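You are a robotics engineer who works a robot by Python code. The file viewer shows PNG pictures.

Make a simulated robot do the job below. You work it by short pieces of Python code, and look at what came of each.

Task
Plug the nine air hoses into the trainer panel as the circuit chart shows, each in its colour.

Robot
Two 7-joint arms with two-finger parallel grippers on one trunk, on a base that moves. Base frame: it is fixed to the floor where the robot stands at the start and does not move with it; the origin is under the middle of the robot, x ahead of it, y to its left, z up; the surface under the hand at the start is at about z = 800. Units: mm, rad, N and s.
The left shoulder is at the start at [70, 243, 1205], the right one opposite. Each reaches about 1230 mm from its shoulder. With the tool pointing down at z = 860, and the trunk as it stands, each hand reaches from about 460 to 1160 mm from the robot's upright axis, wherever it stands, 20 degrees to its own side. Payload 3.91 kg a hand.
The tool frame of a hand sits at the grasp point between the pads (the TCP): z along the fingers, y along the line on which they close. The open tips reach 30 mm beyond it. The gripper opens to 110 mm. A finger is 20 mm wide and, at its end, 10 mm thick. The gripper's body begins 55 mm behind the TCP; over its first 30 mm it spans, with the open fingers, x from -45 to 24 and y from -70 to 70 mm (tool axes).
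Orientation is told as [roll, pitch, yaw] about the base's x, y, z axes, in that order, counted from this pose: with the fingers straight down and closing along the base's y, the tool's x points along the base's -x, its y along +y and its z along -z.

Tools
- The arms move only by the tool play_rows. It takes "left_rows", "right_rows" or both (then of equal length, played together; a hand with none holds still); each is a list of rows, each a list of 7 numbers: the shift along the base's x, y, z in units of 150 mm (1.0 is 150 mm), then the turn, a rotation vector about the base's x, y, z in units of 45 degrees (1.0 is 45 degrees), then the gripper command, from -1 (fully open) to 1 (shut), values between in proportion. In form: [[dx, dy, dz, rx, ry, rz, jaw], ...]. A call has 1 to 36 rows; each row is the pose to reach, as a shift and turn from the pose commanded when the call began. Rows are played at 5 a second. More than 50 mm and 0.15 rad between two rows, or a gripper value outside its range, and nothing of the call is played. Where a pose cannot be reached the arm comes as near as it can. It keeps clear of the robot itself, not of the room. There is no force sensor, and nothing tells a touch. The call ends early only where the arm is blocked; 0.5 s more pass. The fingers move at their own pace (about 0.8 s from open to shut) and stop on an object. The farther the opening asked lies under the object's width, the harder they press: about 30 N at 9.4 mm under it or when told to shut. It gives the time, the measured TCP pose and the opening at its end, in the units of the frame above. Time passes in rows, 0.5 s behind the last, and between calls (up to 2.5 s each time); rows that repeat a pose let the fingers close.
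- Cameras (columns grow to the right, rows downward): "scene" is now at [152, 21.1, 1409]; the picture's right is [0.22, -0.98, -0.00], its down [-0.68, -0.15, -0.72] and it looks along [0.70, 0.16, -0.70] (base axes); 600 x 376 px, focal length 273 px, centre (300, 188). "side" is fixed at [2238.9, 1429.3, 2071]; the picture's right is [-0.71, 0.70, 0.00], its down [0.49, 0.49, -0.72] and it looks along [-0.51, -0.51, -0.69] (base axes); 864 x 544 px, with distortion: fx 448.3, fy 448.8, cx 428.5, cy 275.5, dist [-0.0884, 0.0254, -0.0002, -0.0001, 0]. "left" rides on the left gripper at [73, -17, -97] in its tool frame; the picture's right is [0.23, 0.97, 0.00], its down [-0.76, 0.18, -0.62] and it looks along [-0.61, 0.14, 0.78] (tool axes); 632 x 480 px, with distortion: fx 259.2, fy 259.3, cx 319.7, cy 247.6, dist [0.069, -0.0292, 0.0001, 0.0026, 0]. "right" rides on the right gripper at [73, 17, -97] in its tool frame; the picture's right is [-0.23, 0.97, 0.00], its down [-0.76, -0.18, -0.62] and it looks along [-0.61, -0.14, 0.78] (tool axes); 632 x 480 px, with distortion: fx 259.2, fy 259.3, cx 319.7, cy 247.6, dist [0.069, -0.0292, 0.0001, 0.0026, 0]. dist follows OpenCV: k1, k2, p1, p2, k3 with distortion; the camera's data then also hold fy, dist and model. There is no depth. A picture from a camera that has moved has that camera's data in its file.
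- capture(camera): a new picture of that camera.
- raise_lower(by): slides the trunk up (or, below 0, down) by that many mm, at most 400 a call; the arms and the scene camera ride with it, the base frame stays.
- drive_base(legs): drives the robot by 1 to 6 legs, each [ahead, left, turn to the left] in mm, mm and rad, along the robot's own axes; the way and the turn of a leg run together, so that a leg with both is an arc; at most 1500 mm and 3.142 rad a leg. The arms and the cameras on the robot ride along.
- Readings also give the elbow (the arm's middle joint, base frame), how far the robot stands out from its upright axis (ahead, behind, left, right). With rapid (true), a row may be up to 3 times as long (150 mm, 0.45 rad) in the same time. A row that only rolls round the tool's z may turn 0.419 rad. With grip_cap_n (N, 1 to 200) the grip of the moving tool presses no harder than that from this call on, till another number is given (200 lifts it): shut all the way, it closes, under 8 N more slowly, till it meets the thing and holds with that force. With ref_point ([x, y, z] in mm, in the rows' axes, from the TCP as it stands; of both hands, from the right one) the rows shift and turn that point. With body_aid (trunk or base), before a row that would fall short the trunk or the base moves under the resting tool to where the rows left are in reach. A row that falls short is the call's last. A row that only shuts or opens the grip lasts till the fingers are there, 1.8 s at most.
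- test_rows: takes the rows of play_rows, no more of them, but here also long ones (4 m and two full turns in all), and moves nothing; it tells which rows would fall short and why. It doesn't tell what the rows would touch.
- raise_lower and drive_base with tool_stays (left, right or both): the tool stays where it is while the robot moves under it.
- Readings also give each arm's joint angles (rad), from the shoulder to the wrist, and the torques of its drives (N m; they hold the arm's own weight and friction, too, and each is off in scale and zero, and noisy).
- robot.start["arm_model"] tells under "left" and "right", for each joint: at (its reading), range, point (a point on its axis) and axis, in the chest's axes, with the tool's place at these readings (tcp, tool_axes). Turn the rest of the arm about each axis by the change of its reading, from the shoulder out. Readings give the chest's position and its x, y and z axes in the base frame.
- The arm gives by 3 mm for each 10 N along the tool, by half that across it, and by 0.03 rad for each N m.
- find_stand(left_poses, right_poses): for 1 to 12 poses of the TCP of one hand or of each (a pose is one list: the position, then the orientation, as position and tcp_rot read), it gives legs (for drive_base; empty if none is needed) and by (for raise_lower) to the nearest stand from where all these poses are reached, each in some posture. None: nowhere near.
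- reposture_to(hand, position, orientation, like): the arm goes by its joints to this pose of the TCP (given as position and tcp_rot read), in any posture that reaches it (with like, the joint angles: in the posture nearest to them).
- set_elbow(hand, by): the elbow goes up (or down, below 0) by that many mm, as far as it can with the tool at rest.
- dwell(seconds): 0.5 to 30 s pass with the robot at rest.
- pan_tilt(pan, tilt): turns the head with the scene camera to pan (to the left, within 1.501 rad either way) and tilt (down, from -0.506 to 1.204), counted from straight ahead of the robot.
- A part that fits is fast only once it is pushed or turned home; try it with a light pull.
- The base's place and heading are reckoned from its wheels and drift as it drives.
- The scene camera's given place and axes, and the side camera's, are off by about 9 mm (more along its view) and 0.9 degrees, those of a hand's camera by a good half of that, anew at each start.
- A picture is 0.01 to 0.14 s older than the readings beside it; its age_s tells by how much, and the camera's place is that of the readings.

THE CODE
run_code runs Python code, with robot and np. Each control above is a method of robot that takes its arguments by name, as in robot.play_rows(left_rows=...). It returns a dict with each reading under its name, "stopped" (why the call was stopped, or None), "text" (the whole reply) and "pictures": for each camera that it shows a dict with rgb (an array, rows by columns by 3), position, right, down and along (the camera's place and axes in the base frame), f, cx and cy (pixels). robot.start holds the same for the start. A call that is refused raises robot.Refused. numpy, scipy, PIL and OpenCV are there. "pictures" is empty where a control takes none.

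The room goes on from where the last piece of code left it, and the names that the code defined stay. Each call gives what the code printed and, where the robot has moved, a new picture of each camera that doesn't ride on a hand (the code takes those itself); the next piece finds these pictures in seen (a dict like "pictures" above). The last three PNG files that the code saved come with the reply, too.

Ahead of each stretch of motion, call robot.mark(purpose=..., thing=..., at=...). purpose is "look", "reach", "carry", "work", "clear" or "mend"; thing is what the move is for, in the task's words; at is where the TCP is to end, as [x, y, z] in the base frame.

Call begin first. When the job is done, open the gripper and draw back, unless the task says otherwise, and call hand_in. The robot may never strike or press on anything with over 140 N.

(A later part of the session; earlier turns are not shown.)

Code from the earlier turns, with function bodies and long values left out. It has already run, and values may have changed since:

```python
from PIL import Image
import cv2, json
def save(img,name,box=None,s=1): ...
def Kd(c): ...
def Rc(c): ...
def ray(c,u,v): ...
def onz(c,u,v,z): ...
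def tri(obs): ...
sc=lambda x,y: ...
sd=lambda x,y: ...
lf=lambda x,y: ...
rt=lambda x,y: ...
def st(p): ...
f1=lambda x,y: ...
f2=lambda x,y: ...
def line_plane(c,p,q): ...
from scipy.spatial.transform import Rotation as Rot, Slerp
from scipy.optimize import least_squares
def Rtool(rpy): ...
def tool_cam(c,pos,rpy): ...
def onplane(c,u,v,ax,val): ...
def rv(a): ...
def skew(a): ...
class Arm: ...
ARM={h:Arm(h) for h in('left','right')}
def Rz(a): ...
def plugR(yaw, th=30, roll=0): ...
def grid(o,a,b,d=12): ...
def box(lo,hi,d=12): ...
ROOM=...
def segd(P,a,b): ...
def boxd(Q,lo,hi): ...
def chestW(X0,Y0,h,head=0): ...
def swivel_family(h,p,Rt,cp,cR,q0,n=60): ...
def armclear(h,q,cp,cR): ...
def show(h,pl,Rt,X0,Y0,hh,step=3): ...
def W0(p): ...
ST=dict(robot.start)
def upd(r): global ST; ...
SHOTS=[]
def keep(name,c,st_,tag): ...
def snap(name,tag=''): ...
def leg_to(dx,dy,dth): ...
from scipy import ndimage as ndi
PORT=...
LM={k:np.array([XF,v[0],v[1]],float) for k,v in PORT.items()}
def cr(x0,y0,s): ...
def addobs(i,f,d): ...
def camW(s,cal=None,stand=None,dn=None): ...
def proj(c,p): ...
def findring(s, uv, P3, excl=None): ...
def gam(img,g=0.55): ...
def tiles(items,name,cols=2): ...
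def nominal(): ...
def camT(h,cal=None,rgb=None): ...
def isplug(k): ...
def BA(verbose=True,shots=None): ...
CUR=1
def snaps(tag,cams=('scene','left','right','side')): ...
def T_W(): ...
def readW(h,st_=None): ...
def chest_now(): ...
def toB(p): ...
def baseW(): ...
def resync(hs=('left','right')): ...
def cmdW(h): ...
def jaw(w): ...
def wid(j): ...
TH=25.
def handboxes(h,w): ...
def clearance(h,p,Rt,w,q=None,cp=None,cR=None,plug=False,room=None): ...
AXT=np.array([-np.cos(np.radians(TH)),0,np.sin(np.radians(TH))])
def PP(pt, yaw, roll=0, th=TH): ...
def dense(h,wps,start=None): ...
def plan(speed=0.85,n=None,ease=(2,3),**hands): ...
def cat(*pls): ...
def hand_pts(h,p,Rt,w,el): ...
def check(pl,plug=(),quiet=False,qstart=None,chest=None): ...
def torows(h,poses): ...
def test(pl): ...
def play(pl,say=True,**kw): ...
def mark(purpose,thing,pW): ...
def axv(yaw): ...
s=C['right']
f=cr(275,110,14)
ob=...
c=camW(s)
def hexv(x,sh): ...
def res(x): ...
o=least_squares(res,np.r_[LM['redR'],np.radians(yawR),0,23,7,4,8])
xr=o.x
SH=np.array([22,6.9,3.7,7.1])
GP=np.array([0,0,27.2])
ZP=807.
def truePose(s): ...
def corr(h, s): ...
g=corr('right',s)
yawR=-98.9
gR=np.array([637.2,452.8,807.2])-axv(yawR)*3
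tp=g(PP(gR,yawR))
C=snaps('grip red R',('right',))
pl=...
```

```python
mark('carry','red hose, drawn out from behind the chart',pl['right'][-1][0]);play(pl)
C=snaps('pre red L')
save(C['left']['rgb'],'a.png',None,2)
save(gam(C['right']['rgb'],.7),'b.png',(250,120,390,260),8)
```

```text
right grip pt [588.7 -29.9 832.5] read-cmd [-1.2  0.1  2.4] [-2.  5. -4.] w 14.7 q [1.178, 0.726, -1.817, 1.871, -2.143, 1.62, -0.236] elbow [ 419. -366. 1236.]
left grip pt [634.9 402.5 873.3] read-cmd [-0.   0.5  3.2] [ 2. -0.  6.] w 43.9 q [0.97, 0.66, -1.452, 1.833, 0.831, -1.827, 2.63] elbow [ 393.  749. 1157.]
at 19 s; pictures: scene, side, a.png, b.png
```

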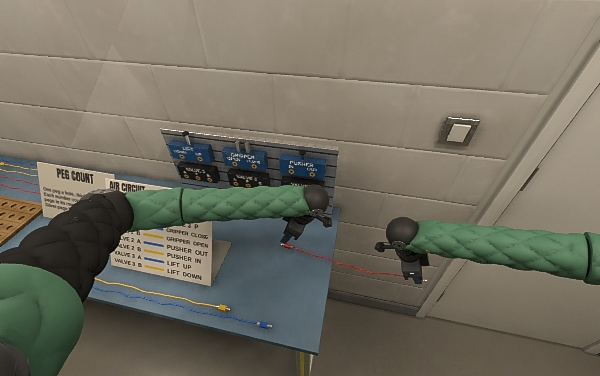

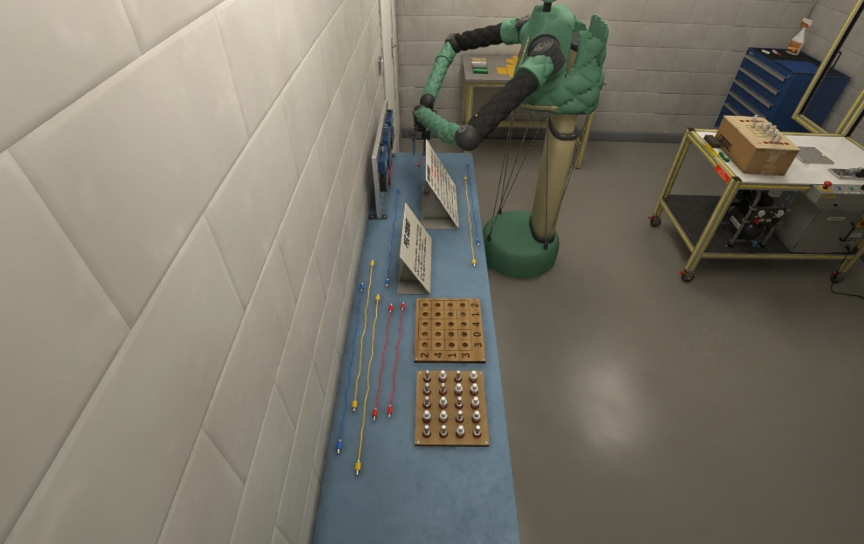

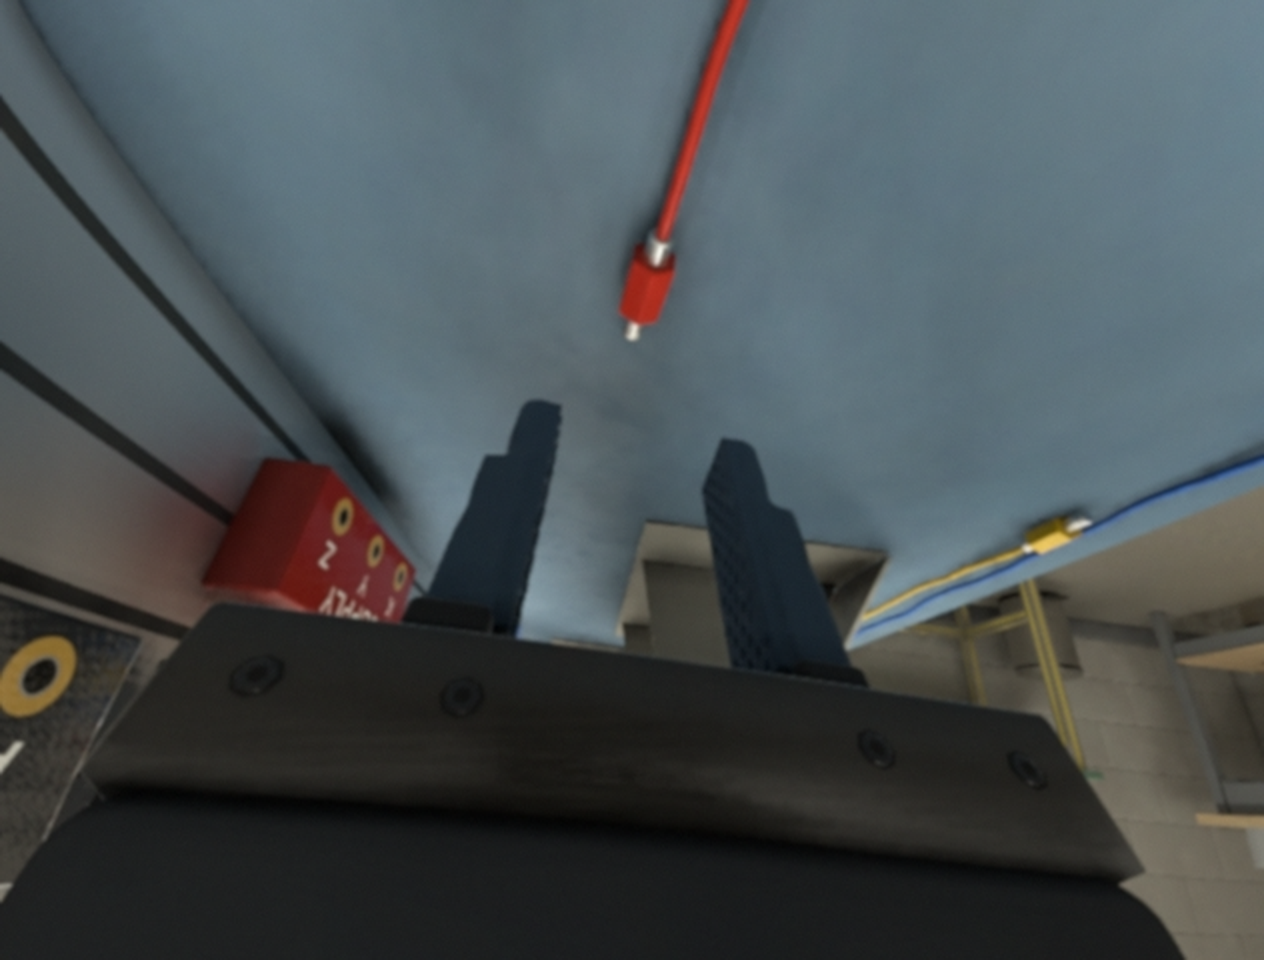

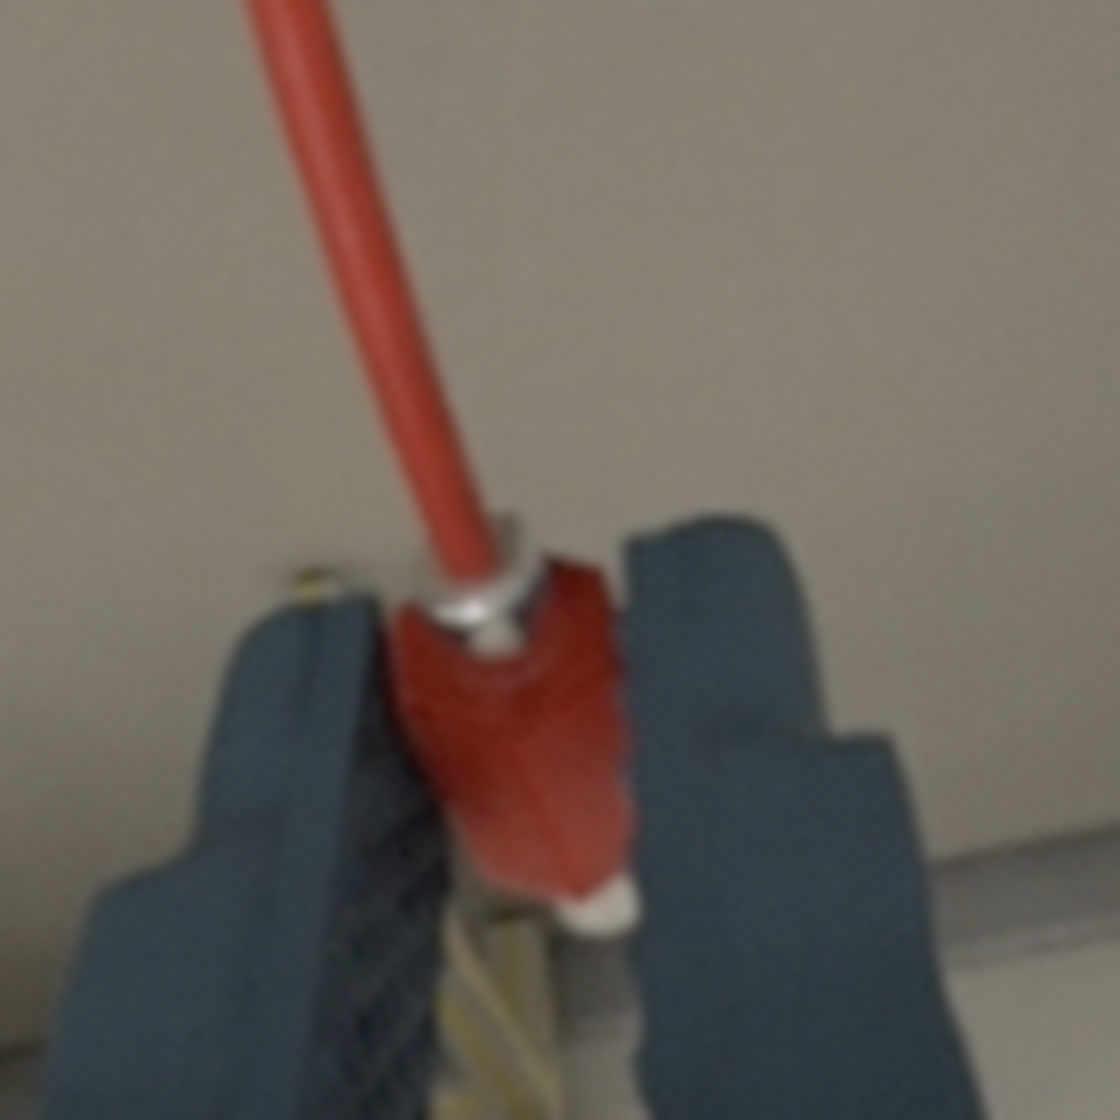

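```python
TIPL=23.;TIPR=3.0
def colscore(img,col):
    a=img.astype(float);r,g,b=a[...,0],a[...,1],a[...,2];s=r+g+b+30
    return {'red':(r-np.maximum(g,b))/s/0.2,'yel':(np.minimum(r,g*1.2)-b)/s/0.24,'blu':(b-0.5*(r+g)-0.5*np.maximum(g-r,0)*0)/s/0.27}[col]
def plug_samples(c,x,sh=None,tipl=None,tipr=None):
    sh=SH if sh is None else sh;tipl=TIPL if tipl is None else tipl;tipr=TIPR if tipr is None else tipr
    rear,front,Rm=hexv(x,sh);cam=c['position'];E=[]
    vis=[np.cross(rear[(i+1)%6]-rear[i],Rm[:,0])@(cam-rear[i])*np.sign(np.cross(rear[(i+1)%6]-rear[i],Rm[:,0])@(rear[i]-x[:3]+Rm[:,0]*sh[0]/2))>0 for i in range(6)]
    rv_=(cam-rear[0])@Rm[:,0]<0;fv=(cam-front[0])@Rm[:,0]>0
    for i in range(6):
        j=(i+1)%6
        if vis[i]!=vis[i-1]: E.append((('l',i),rear[i],front[i],9,1.))
        if vis[i]!=fv: E.append((('f',i),front[i],front[j],5,1.))
        if vis[i]!=rv_: E.append((('r',i),rear[i],rear[j],5,1.))
        elif vis[i] and rv_: E.append((('r',i),rear[i],rear[j],5,.5))
    return E,Rm
def plug_pts(x,keys,sh=None,tipl=None,tipr=None):
    sh=SH if sh is None else sh;tipl=TIPL if tipl is None else tipl;tipr=TIPR if tipr is None else tipr
    rear,front,Rm=hexv(x,sh);o=[]
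    R2=Rz(x[3])@rv([0,-x[4],0])
    for (k,i),u in keys:
        if k=='t': o.append(x[:3]+R2@[tipl,tipr*np.sin(u),tipr*np.cos(u)]);continue
        a,b={'l':(rear[i],front[i]),'f':(front[i],front[(i+1)%6]),'r':(rear[i],rear[(i+1)%6])}[k];o.append(a+(b-a)*u)
    return np.array(o)
def hull(c,Q): return cv2.convexHull(proj(c,Q).astype(np.float32))
def cyl(x,a,b,r):
    R2=Rz(x[3])@rv([0,-x[4],0]);t=np.arange(16)*np.pi/8
    return np.vstack([np.stack([0*t+d,r*np.sin(t),r*np.cos(t)],1)@R2.T+x[:3] for d in(a,b)])
def edge_meas(c,img,x,occ=(),rng=2.5,**kw):
    E,Rm=plug_samples(c,x,**kw);keys=[];w=[]
    for k,a,b,n,wt in E:
        for u in np.linspace(.2,.8,n): keys.append((k,u));w.append(wt)
    for u in np.linspace(-1.2,1.2,9): keys.append((('t',0),u));w.append(1.)
    p=proj(c,plug_pts(x,keys,**kw));p2=proj(c,plug_pts(x,[(k,u+.01) for k,u in keys],**kw));t=p2-p;t/=np.linalg.norm(t,axis=1)[:,None];nr=np.stack([-t[:,1],t[:,0]],1)
    hs=[hull(c,cyl(x,-20,-11,4.8))]+list(occ);body=hull(c,np.vstack(hexv(x,SH)[:2]));tiph=hull(c,cyl(x,11,TIPL,TIPR))
    im=img.astype(float);d=np.arange(-rng-1,rng+1.01,.25);out=[]
    for i,(k,u) in enumerate(keys):
        pt=(float(p[i,0]),float(p[i,1]))
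        if any(cv2.pointPolygonTest(h_,pt,True)>-1.2 for h_ in hs): continue
        if k[0]=='t' and cv2.pointPolygonTest(body,pt,True)>-1.5: continue
        S_=p[i]+d[:,None]*nr[i];v=np.stack([ndi.map_coordinates(im[...,ch],[S_[:,1],S_[:,0]],order=1,mode='nearest') for ch in range(3)],1)
        g=np.linalg.norm(ndi.gaussian_filter1d(v,2.5,axis=0,order=1,mode='nearest'),axis=1)*4;gg=g[4:-4];j=int(np.argmax(gg))+4
        if g[j]<6 or j in(4,len(d)-5): continue
        off=d[j]+.25*.5*(g[j-1]-g[j+1])/(g[j-1]-2*g[j]+g[j+1]-1e-9)
        out.append(((k,u),p[i]+off*nr[i],nr[i],w[i]*min(1,g[j]/15)))
    return out
def fit_plug(c,img,par,z0,prior,occ=(),rngs=(4,3,2,1.5,1.5)):
    z=np.array(z0,float)
    for rng in rngs:
        M=edge_meas(c,img,par(z),occ,rng);keys=[m[0] for m in M];q=np.array([m[1] for m in M]);n=np.array([m[2] for m in M]);w=np.array([m[3] for m in M])
        o=least_squares(lambda z:np.r_[((proj(c,plug_pts(par(z),keys))-q)*n).sum(1)*w/.5,prior(z)],z,loss='soft_l1');z=o.x
    return z,M,float(np.sqrt(np.mean((o.fun[:len(M)]*.5/w)**2)))
def overlay(c,img,x,M=(),extra=(),half=40,s=8,ctr=None):
    u,v=(proj(c,x[:3])[0] if ctr is None else np.array(ctr)).round().astype(int);box=(u-half,v-half,u+half,v+half)
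    im=np.array(Image.fromarray(gam(img,.7)).crop(box).resize((2*half*s,2*half*s),Image.BICUBIC))
    T=lambda p:tuple(int(a) for a in((np.array(p)+.5-box[:2])*s).round())
    for k,a,b,n,wt in plug_samples(c,x)[0]: cv2.line(im,T(proj(c,a)[0]),T(proj(c,b)[0]),(0,255,0),1,cv2.LINE_AA)
    cv2.polylines(im,[np.array([T(p) for p in proj(c,cyl(x,TIPL,TIPL,TIPR)[:16])])],True,(0,255,255),1,cv2.LINE_AA)
    for m in M: cv2.circle(im,T(m[1]),2,(255,255,255),-1)
    for Q in extra: cv2.polylines(im,[np.array([T(p) for p in proj(c,Q)])],True,(255,0,255),1,cv2.LINE_AA)
    return im
def table_plug(s,col,near,yaw,rad=45):
    c=camW(s);m=(colscore(s['rgb'],col)>.75).astype(np.uint8);dist=np.linalg.norm(np.array([near[0],near[1],ZP])-c['position'])
    k=max(3,int(8*c['f']/dist)|1);m=cv2.morphologyEx(m,cv2.MORPH_OPEN,cv2.getStructuringElement(cv2.MORPH_ELLIPSE,(k,k)))
    n,lab,stt,cen=cv2.connectedComponentsWithStats(m);cand=[onz(c,*cen[i],ZP) for i in range(1,n)]
    p=min(cand,key=lambda p:np.linalg.norm(p[:2]-np.array(near[:2])));assert np.linalg.norm(p[:2]-np.array(near[:2]))<rad,p
    best=None
    for r0 in(-.45,0,.45):
        z,M,rms=fit_plug(c,s['rgb'],lambda z:np.array([z[0],z[1],ZP,z[2],0,z[3]]),[p[0],p[1],np.radians(yaw),r0],lambda z:[(z[2]-np.radians(yaw))/.3,z[3]/1.])
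        sc_=rms/np.sqrt(len(M))
        if best is None or sc_<best[0]: best=(sc_,z,M,rms)
    _,z,M,rms=best;x=np.array([z[0],z[1],ZP,z[2],0,z[3]])
    print(s['cam'],col,'plug at',x[:3],'yaw',round(np.degrees(z[2]),1),'roll',round(np.degrees(z[3])),'n',len(M),'rms',round(rms,2))
    return x,overlay(c,s['rgb'],x,M)
# plug frame of the hand: x along the nominal plug axis, z up, origin at the grip point
RG=np.stack([AXT,[0,1,0],np.cross(AXT,[0,1,0])],1)
def camG(h):
    c=camT(h);d=dict(c);d['position']=RG.T@(c['position']-GP)
    for k in('right','down','along'): d[k]=RG.T@c[k]
    return d
def finger_occ(h,w):
    c=camT(h);sy=-1 if h=='left' else 1
    return [hull(c,[[x,sy*y,z] for x in(-9.5,9.5) for y in(w/2,w/2+10) for z in(-40,29.7)])]
def held(s,z0=(3,0,0,0,0),sd=(3,1.,.035)):
    h=s['cam'];c=camG(h);w=s['st'][h+'_gripper_width']
    par=lambda z:np.array([z[0],z[3],z[1],z[4],z[2],0])
    z,M,rms=fit_plug(c,s['rgb'],par,z0,lambda z:[(z[0]-z0[0])/sd[0]*2,(z[1]-z0[1])/sd[1]*2,(z[2]-z0[2])/sd[2]*2,z[3]/.15,z[4]/.008],finger_occ(h,w))
    x=par(z);tip=x[:3]+Rz(x[3])@rv([0,-x[4],0])@[TIPL,0,0]
    print(h,'held: centre',x[:3].round(2).tolist(),'yaw,pitch',np.degrees(x[3:5]),'tip',tip.round(2).tolist(),'n',len(M),'rms',round(rms,2))
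    return x,overlay(c,s['rgb'],x,M)
print(RG)
xL,o1=table_plug(C['left'],'red',[635,402],84)
xh,o2=held(C['right'])
x0_,o3=table_plug(s,'red',[637,452],-99)
save(np.hstack([o1,o2]),'a.png');save(o3,'b.png')
```

```text
[[-0.9  0.  -0.4]
 [ 0.   1.   0. ]
 [ 0.4  0.  -0.9]]
left red plug at [638.6 400.3 807. ] yaw 83.2 roll 4 n 62 rms 0.34
right held: centre [2.22, -0.21, 0.28] yaw,pitch [-0.5 -0.1] tip [25.22, -0.41, 0.24] n 28 rms 0.44
right red plug at [637.  452.6 807. ] yaw -99.5 roll -2 n 63 rms 0.42
at 19 s; pictures: a.png, b.png
```

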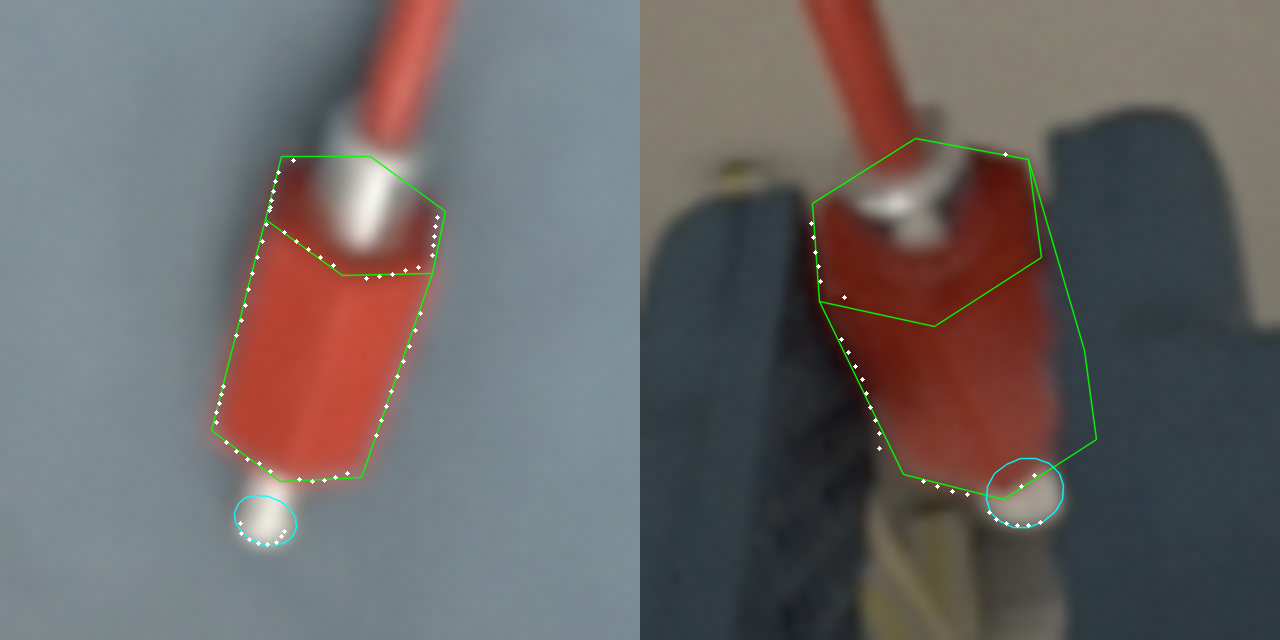

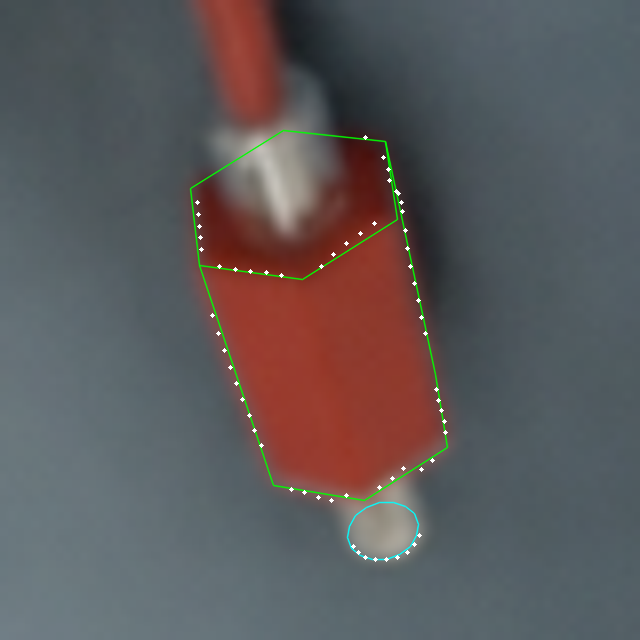

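```python
def hand_mask(s):
    h=s['cam'];m=np.zeros(s['rgb'].shape[:2],np.uint8)
    if h not in ARM: return m>0
    c=camT(h);w=s['st'][h+'_gripper_width']
    for sy in(-1,1):
        for(y1,z1) in((10,30),(16,8)):
            cv2.fillConvexPoly(m,hull(c,[[x,sy*y,z] for x in(-10,10) for y in(w/2,w/2+y1) for z in(-55,z1)]).round().astype(np.int32),1)
    pl_={'left':[(0,395),(42,385),(107,300),(520,353),(571,434),(632,480),(0,480)],'right':[(0,440),(16,427),(80,342),(566,271),(632,337),(632,480),(0,480)]}[h]
    cv2.fillPoly(m,[np.array(pl_,np.int32)],1)
    if w<20:
        x=np.array([3,0,0,0,0,0.]);cv2.fillConvexPoly(m,hull(camG(h),np.vstack([*hexv(x,SH)[:2],cyl(x,-22,24,4)])).round().astype(np.int32),1)
    return cv2.dilate(m,np.ones((5,5),np.uint8))>0
USED={}
def brass(img):
    a=img.astype(float);r,g,b=a[...,0],a[...,1],a[...,2];s=r+g+b+20
    return np.exp(-((r/s-.445)/.06)**2-((g/s-.335)/.035)**2)
def see_ports(s,search=6,only=None,say=True,minvis=.55):
    c=camW(s);hm=hand_mask(s);ex=hm.copy()
    if s['cam'] in ARM:
        hm2=(colscore(s['rgb'],'yel')>1.25)|(colscore(s['rgb'],'blu')>1.25);ex=ex|(cv2.dilate(hm2.astype(np.uint8),np.ones((3,3),np.uint8))>0)&False
    Bm=brass(s['rgb']);t=np.arange(24)*np.pi/12;circ=np.stack([0*t,np.cos(t),np.sin(t)],1);H_,W_=Bm.shape;cand={}
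    for k in PORT:
        if k in USED or (only and k not in only): continue
        d=LM[k]-c['position']
        if d@c['along']<0.55*np.linalg.norm(d) or d[0]<0.2*np.linalg.norm(d): continue
        p=proj(c,LM[k]+7*circ)
        if p.min()<8 or p[:,0].max()>W_-9 or p[:,1].max()>H_-9: continue
        ok=~ex[p[:,1].round().astype(int),p[:,0].round().astype(int)]
        if ok.mean()>=minvis: cand[k]=p[ok]
    if not cand: print('no ports');return
    allp=np.vstack(list(cand.values()));g=np.arange(-search,search+.1,.5)
    sc_=lambda p,dx,dy:ndi.map_coordinates(Bm,[p[:,1]+dy,p[:,0]+dx],order=1).mean()
    best=max((sc_(allp,dx,dy),dx,dy) for dx in g for dy in g);s.setdefault('obs',{});out=[]
    for k,p in cand.items():
        g=np.arange(-3,3.1,.5);b=max((sc_(p,best[1]+dx,best[2]+dy),best[1]+dx,best[2]+dy) for dx in g for dy in g)
        if b[0]<(.35 if s['cam'] in ARM else .15): continue
        uv=proj(c,LM[k])[0]+b[1:];r=findring(s,uv,LM[k],ex)
        if r is None: continue
        x,rms,col=r
        if np.linalg.norm(x[:2]-uv)<2 and 8.5<x[2]<10.6 and rms<16:
            s['obs'][k]=(x[0],x[1],max(.2,rms/25)*(1 if len(p)==24 else 1.6));out.append(f"{k}({x[0]-uv[0]+b[1]:.1f},{x[1]-uv[1]+b[2]:.1f};r{x[2]:.1f},e{rms:.0f})")
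    if say: print(s['cam'],'ports:',' '.join(out))
sL=C['left'];see_ports(sL);f=cr(0,0,2)
sL['obs'].update(chBR=(*f(646,521),1.),chFR=(*f(888,552),1.),yelR=(*f(1050,536),.8))
for t in SHOTS:
    if t['cam']=='scene' and t['tag'] in('raised','pre red L'): see_ports(t)
    if t['cam']=='left' and t['tag']=='raised': see_ports(t)
nominal();BA()
xL,o1=table_plug(sL,'red',[635,402],84)
g=corr('left',sL);print(g.dp,g.dR*1000)
```

```text
left ports: Z(-0.6,3.0;r9.2,e6) Y(-0.8,2.7;r9.2,e6)
scene ports: 3P(-0.1,0.0;r9.4,e6) 3A(-0.1,0.0;r9.0,e8) 2B(-0.1,0.0;r9.5,e8) 2P(-0.1,0.1;r9.4,e5) 2A(-0.0,0.0;r9.8,e8) 1P(-0.1,0.1;r9.4,e8) 1A(-0.1,0.0;r9.1,e8)
left ports: 3B(-0.5,-0.5;r9.2,e6) 1B(-0.2,-0.1;r9.0,e7)
scene ports: OUT(-0.1,0.0;r9.3,e7) OPEN(0.0,0.1;r9.1,e9) 2P(-0.1,0.0;r9.2,e8) 2A(-0.1,0.0;r9.5,e7) 1B(-0.1,0.0;r9.4,e8) 1P(-0.0,0.1;r10.0,e9) 1A(-0.1,0.1;r9.0,e7)
rms 0.43 pad [ 9.3 28.9] table [800.5] [1.1]
scene [-3.1  1.3 -9.8] [0.88, -0.03, 0.41] sd [1.7 1.7 1.3] [0.11, 0.12, 0.1]
left [ 0.7 -5.5 -1.6] [0.43, 0.22, 0.19] sd [0.3 0.6 0.7] [0.1, 0.1, 0.08]
right [2.2 0.6 7.7] [-0.45, -0.1, -0.1] sd [0.3 0.6 0.7] [0.12, 0.12, 0.08]
side [ 0.5  0.1 -4. ] [-0.06, 0.08, -0.46] sd [5.2 5.1 6.9] [0.14, 0.16, 0.18]
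stand 0 [-1.6 -2. ] 45.03
stand 1 [ 3.5 -2.7] 46.26
scene start dn [-0.   0.5 -0.1] [-0.1 -0.  -0.3] med 0.08 worst pegTL 1.7
right start dn [ 0.  -0.2 -1. ] [-1.1 -0.3 -0.5] med 0.14 worst chFR 1.1
left start dn [-0.  -0.3  0.1] [-1.5 -0.2  1.1] med 0.25 worst chFL 0.5
side start dn [-0.  0.  0.] [0. 0. 0.] med 0.28 worst chTL 1.3
scene stand1 dn [-0.4 -0.3  0.1] [ 0.1 -0.3  0.4] med 0.08 worst chFR 0.8
left stand1 dn [0.4 0.8 0.3] [-0.2 -0.7 -0.1] med 0.09 worst 1A 0.8
right stand1 dn [-0.3  0.6  0.3] [1.6 0.3 1. ] med 0.44 worst tabBR 0.5
scene raised dn [ 0. -0.  0.] [ 0.1 -0.  -0.1] med 0.03 worst 2A 0.1
left raised dn [0.2 0.3 0.3] [ 0.1 -0.6  1. ] med 0.07 worst 1B 0.1
right pre red R dn [ 0.3 -0.1  0.9] [-0.4  0.5 -0.5] med 0.23 worst bluR 0.2
scene pre red L dn [-0.  0.  0.] [ 0.1 -0.1 -0.1] med 0.03 worst OPEN 0.1
left pre red L dn [-0.2 -1.4 -1. ] [-1.5  2.5  0.1] med 0.32 worst chFR 1.5
left red plug at [637.8 397.3 807. ] yaw 83.4 roll 5 n 60 rms 0.36
[-0.1  3.7 -3.1] [ 0.  -1.6 -4.5]
at 19 s; pictures: none, as the robot has not moved
```

```python
def grasp_plan(targets,n=4,wopen=32,back=3.2):
    tps={}
    for h,(x,s) in targets.items():
        yaw=np.degrees(x[3]);tps[h]=corr(h,s)(PP(np.array([x[0],x[1],807.3])-axv(yaw)*back,yaw))
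    return cat(plan(n=n,ease=(1,2),**{h:[(*t,jaw(wopen))] for h,t in tps.items()}),{h:[(*t,jaw(wopen)),(*t,1.)] for h,t in tps.items()})
pl=grasp_plan({'left':(xL,sL)},n=5)
check(pl);mark('reach','red hose, left plug',pl['left'][-1][0]);play(pl)
C=snaps('grip red L',('left',))
xhL,o=held(C['left']);save(o,'a.png')
tp=truePose(C['left']);print(tp[0]+tp[1]@GP)
t=[t for t in SHOTS if t['cam']=='left' and t['tag']=='raised'][0];c=camW(t)
for k in PORT:
    uv=proj(c,LM[k])[0];r=findring(t,uv,LM[k],hand_mask(t))
    if r: print(k,(r[0][:2]-uv),r[0][2:],round(r[1],1),r[2].round(),brass(r[2][None,None]).round(2).tolist())
```

```text
left 7 rows; ik err 0.0001 joint margin 0.21 (6, 0) end q [0.92, 0.62, -1.5, 1.71, 0.77, -1.72, 2.59] elbow [ 392.  730. 1130.] | closest [('g1-table', 16, 4), ('g2-table', 16, 6), ('fore-chart', 47, 4), ('cam-table', 65, 4)]
arm-arm 118 2 plug sep max 434 end 431
left grip pt [634.7 397.  807.6] read-cmd [-2.6 -0.9  3.3] [ 4. -1. -0.] w 14.8 q [0.927, 0.625, -1.494, 1.744, 0.766, -1.742, 2.608] elbow [ 388.  734. 1132.]
left held: centre [1.7, 0.14, 0.05] yaw,pitch [ 0.1 -0.8] tip [24.7, 0.18, -0.28] n 37 rms 0.48
[636.8 397.  809.1]
OUT [-0.1 -0. ] [9.3 1. ] 3.9 [128. 105.  65.] [[0.58]]
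IN [-0.1 -0. ] [9.3 0.9] 4.0 [125. 106.  71.] [[0.4]]
CLOSE [-0.1  0. ] [9.5 1. ] 4.5 [138. 114.  76.] [[0.5]]
OPEN [-0.1 -0. ] [9.4 1. ] 4.1 [144. 119.  77.] [[0.57]]
UP [-0.  0.] [9.5 1. ] 4.7 [147. 121.  79.] [[0.57]]
3B [ 0.  -0.1] [9.3 0.9] 5.4 [111.  91.  53.] [[0.63]]
3P [-0.1 -0. ] [9.5 1. ] 4.6 [115.  98.  65.] [[0.37]]
3A [-0.1 -0.1] [9.3 1. ] 3.1 [117.  99.  66.] [[0.37]]
2B [-0.1 -0. ] [9.5 1. ] 5.4 [134. 111.  73.] [[0.49]]
2P [-0.1  0. ] [9.6 1. ] 4.7 [135. 113.  74.] [[0.48]]
2A [-0.1  0.1] [9.5 1. ] 4.7 [142. 119.  77.] [[0.53]]
1B [-0.1  0. ] [9.2 1.1] 6.6 [150. 121.  76.] [[0.66]]
1P [-0.1 -0.1] [9.4 1. ] 4.0 [135. 112.  74.] [[0.5]]
1A [ 0.7 -0. ] [10.6  1.1] 2.7 [138. 116.  76.] [[0.49]]
Z [-0.2 -0.1] [9.1 1.1] 5.4 [133. 108.  74.] [[0.46]]
Y [-0.1 -0. ] [9.8 0.9] 4.6 [127.  97.  68.] [[0.42]]
X [-0.2  0.1] [9.4 1. ] 6.4 [138. 107.  74.] [[0.51]]
at 20 s; pictures: scene, side, a.png
```

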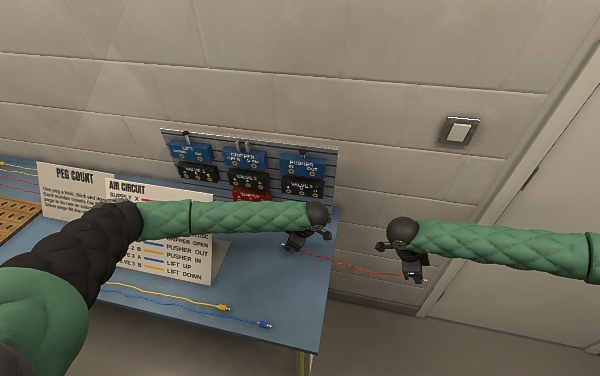

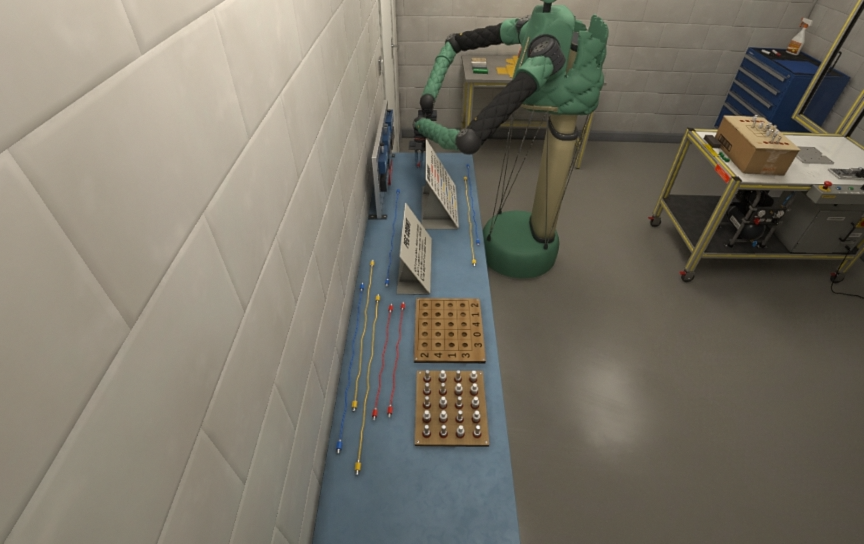

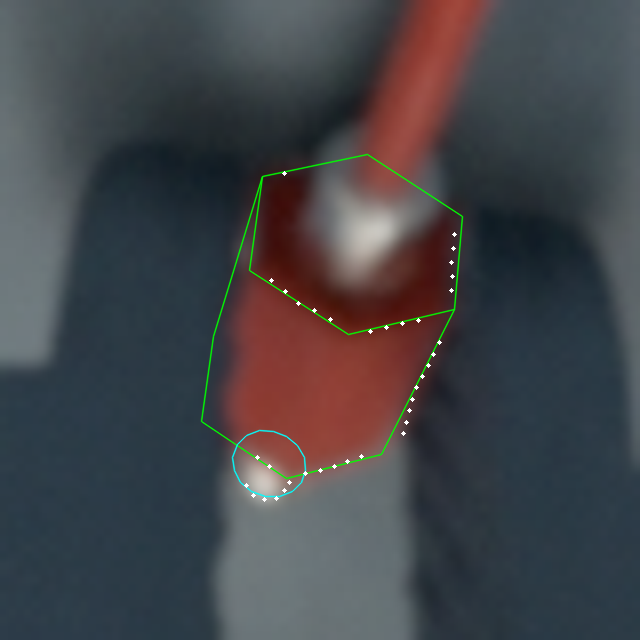

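```python
def brass(img):
    a=img.astype(float);r,g,b=a[...,0],a[...,1],a[...,2];s=r+g+b+20
    return np.exp(-((r/s-.425)/.05)**2-((g/s-.33)/.03)**2)
def PRE(k,gap=10,roll=0,d=(0,0,0),th=TH): return PP(LM[k]-[25+gap,0,0]+np.array(d),0,roll,th)
for roll in(15,25,35):
    print('roll',roll)
    pl=plan(left=[(*PP([640,400,840],80),1.),(*PP([680,460,865],30,roll*.6),1.),(*PRE('Z',25,roll),1.),(*PRE('Z',10,roll),1.)],
      right=[(*PP([600,0,860],-85),1.),(*PP([660,150,930],-30),1.),(*PP([700,215,945],0),1.)])
    qs=check(pl,plug=ARM)
```

```text
roll 15
left 17 rows; ik err 0.0 joint margin 0.26 (6, 1) end q [1.19, 0.86, -1.78, 1.76, 0.66, -1.17, 1.16] elbow [ 371.  835. 1260.] | closest [('fore-chart', -6, 16), ('plug-panel', 3, 16), ('f2-panel', 24, 16), ('f1-panel', 24, 16)]
right 17 rows; ik err 0.0002 joint margin 0.37 (6, 2) end q [1.45, 0.45, -1.95, 1.85, -2.27, 1.19, -1.5] elbow [ 525. -240. 1332.] | closest [('g1-table', 52, 0), ('g2-table', 52, 0), ('body-panel', 78, 16), ('plug-panel', 85, 16)]
arm-arm 64 5 plug sep max 423 end 327
roll 25
left 17 rows; ik err 0.0 joint margin 0.26 (6, 1) end q [1.22, 0.8, -1.84, 1.75, 0.6, -1.32, 1.17] elbow [ 395.  812. 1260.] | closest [('plug-panel', 3, 16), ('fore-chart', 5, 16), ('f1-panel', 24, 16), ('f2-panel', 24, 16)]
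right 17 rows; ik err 0.0002 joint margin 0.37 (6, 2) end q [1.45, 0.45, -1.95, 1.85, -2.27, 1.19, -1.5] elbow [ 525. -240. 1332.] | closest [('g1-table', 52, 0), ('g2-table', 52, 0), ('body-panel', 78, 16), ('plug-panel', 85, 16)]
arm-arm 63 5 plug sep max 423 end 327
roll 35
left 17 rows; ik err 0.0 joint margin 0.26 (6, 1) end q [1.25, 0.74, -1.91, 1.72, 0.55, -1.46, 1.17] elbow [ 419.  786. 1261.] | closest [('plug-panel', 3, 16), ('fore-chart', 13, 16), ('f2-panel', 24, 16), ('f1-panel', 24, 16)]
right 17 rows; ik err 0.0002 joint margin 0.37 (6, 2) end q [1.45, 0.45, -1.95, 1.85, -2.27, 1.19, -1.5] elbow [ 525. -240. 1332.] | closest [('g1-table', 52, 0), ('g2-table', 52, 0), ('body-panel', 78, 16), ('plug-panel', 85, 16)]
arm-arm 63 5 plug sep max 423 end 327
at 20 s; pictures: none, as the robot has not moved
```

```python
t=snap('scene','chk');t['stand']=CUR;c=camW(t);cp,cR=chest_now()
im=np.array(Image.fromarray(t['rgb']).resize((1800,1128),Image.BICUBIC))
for h in ARM:
    p,Rt=readW(h);wr=p-Rt[:,2]*192;Rw,tt=T_W();el=Rw@ST[h+'_elbow']+tt
    P_=ARM[h].fk(np.array(ST[h+'_joint angles']))[2]@cR.T+cp;print(h,wr,P_[5],el,P_[3])
    u=(el-wr)/np.linalg.norm(el-wr)
    for d in range(0,501,50):
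        q=wr+u*d;n=np.cross(u,q-c['position']);n/=np.linalg.norm(n)
        for r_,col in((42,(255,255,0)),(-42,(255,255,0)),(0,(255,0,0))):
            cv2.circle(im,tuple(((proj(c,q+n*r_)[0]+.5)*3).astype(int).tolist()),3,col,-1)
Image.fromarray(im[450:950]).save('a.png')
```

```text
left [ 623.2  304.1 1005.8] [ 617.4  304.1 1011.8] [ 388.1  734.3 1132.3] [ 391.3  734.1 1132.4]
right [ 593.9   60.3 1030.7] [ 585.5   59.5 1036.3] [ 419.4 -370.7 1234.3] [ 420.8 -370.2 1233.4]
at 20 s; pictures: a.png
```

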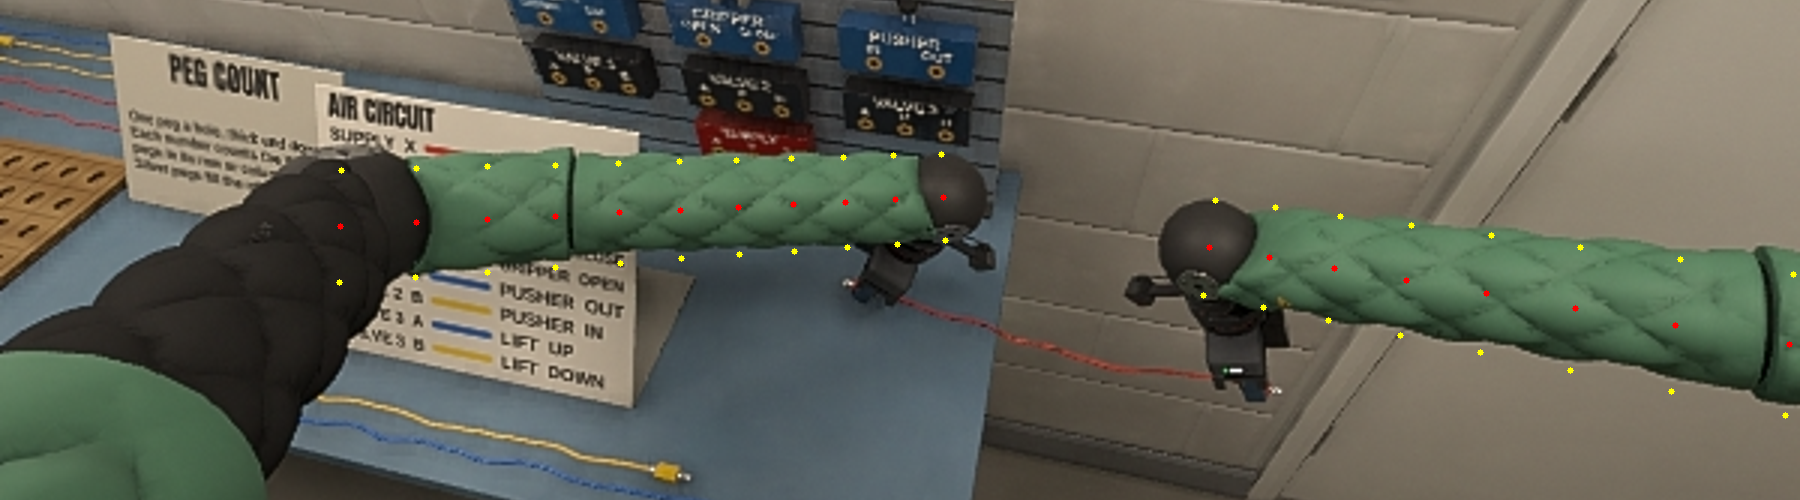

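```python
import inspect
def clearance(h,p,Rt,w,q=None,cp=None,cR=None,plug=False,room=None):
    res={};room=ROOM if room is None else room
    B=handboxes(h,w);wr=p-Rt[:,2]*192
    for k,G in room.items():
        G=G[np.linalg.norm(G-(p-Rt[:,2]*90),axis=1)<260]
        if len(G)==0: continue
        Q=(G-p)@Rt
        for n,(lo,hi) in B.items(): res[n+'-'+k]=boxd(Q,lo,hi).min()
        res['wrist-'+k]=min(np.linalg.norm(G-wr,axis=1).min()-42,segd(G,wr,p-Rt[:,2]*130).min()-32)
        if plug: res['plug-'+k]=segd(Q,GP+AXT*-15,GP+AXT*22).min()-4
    for n,(lo,hi) in B.items():
        V=np.array([[a,b,c] for a in(lo[0],hi[0]) for b in(lo[1],hi[1]) for c in(lo[2],hi[2])])@Rt.T+p
        res[n+'-wall']=875-V[:,0].max()
        if n not in('f1','f2','g1','g2'): res[n+'-table']=V[:,2].min()-800
    res['wrist-wall']=875-wr[0]-42
    el=None
    if q is not None:
        P_=ARM[h].fk(q)[2]@cR.T+cp;el=P_[3];u=(el-wr)/np.linalg.norm(el-wr)
        for k,G in room.items(): res['fore-'+k]=min(segd(G,wr,wr+u*300).min()-43,segd(G,wr+u*300,el).min()-52)
        res['elbow-wall']=875-el[0]-60
    return res,el
roll=32
pl=plan(left=[(*PP([640,400,840],80),1.),(*PP([680,460,865],30,roll*.7),1.),(*PRE('Z',28,roll),1.),(*PRE('Z',12,roll),1.)],
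      right=[(*PP([600,0,860],-85),1.),(*PP([660,150,930],-30),1.),(*PP([700,215,945],0),1.)])
qs=check(pl,plug=ARM);test(pl)
mark('carry','red hose to SUPPLY Z',pl['left'][-1][0]);play(pl)
C=snaps('pre Z')
for h in ARM: save(C[h]['rgb'],h+'.png',None,2)
see_ports(C['left'],10);see_ports(C['right'],8);see_ports(C['scene'],3)
```

```text
left 17 rows; ik err 0.0 joint margin 0.26 (6, 1) end q [1.24, 0.76, -1.89, 1.74, 0.57, -1.42, 1.18] elbow [ 412.  795. 1262.] | closest [('plug-panel', 11, 16), ('f1-panel', 26, 16), ('f2-panel', 26, 16), ('fore-chart', 27, 16)]
right 17 rows; ik err 0.0002 joint margin 0.37 (6, 2) end q [1.45, 0.45, -1.95, 1.85, -2.27, 1.19, -1.5] elbow [ 525. -240. 1332.] | closest [('body-panel', 78, 16), ('f1-panel', 89, 16), ('plug-panel', 91, 16), ('g1-panel', 91, 16)]
arm-arm 62 5 plug sep max 423 end 327
every row is in reach
left grip pt [733.  527.2 854.6] read-cmd [-1.   0.2  2.1] [-5.  2.  2.] w 14.8 q [1.25, 0.775, -1.88, 1.773, 0.56, -1.449, 1.187] elbow [ 405.  802. 1263.]
right grip pt [699.  214.2 947.8] read-cmd [-1.1 -0.8  2.7] [ 3. -3. -1.] w 14.7 q [1.461, 0.466, -1.939, 1.887, -2.286, 1.208, -1.478] elbow [ 520. -248. 1336.]
left ports: 2A(1.4,2.6;r9.1,e5) 1B(0.3,2.6;r9.2,e4) 1P(-0.2,2.6;r9.2,e4) X(1.7,2.7;r9.1,e5)
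right ports: 3B(-0.2,1.4;r9.1,e4)
scene ports: IN(0.1,0.0;r9.2,e6) CLOSE(0.1,0.1;r9.2,e7) OPEN(0.0,0.0;r9.4,e6) UP(0.0,0.0;r9.4,e8) 3B(0.0,-0.0;r9.3,e7) 3P(-0.0,0.0;r9.4,e9)
at 25 s; pictures: scene, side, left.png, right.png
```

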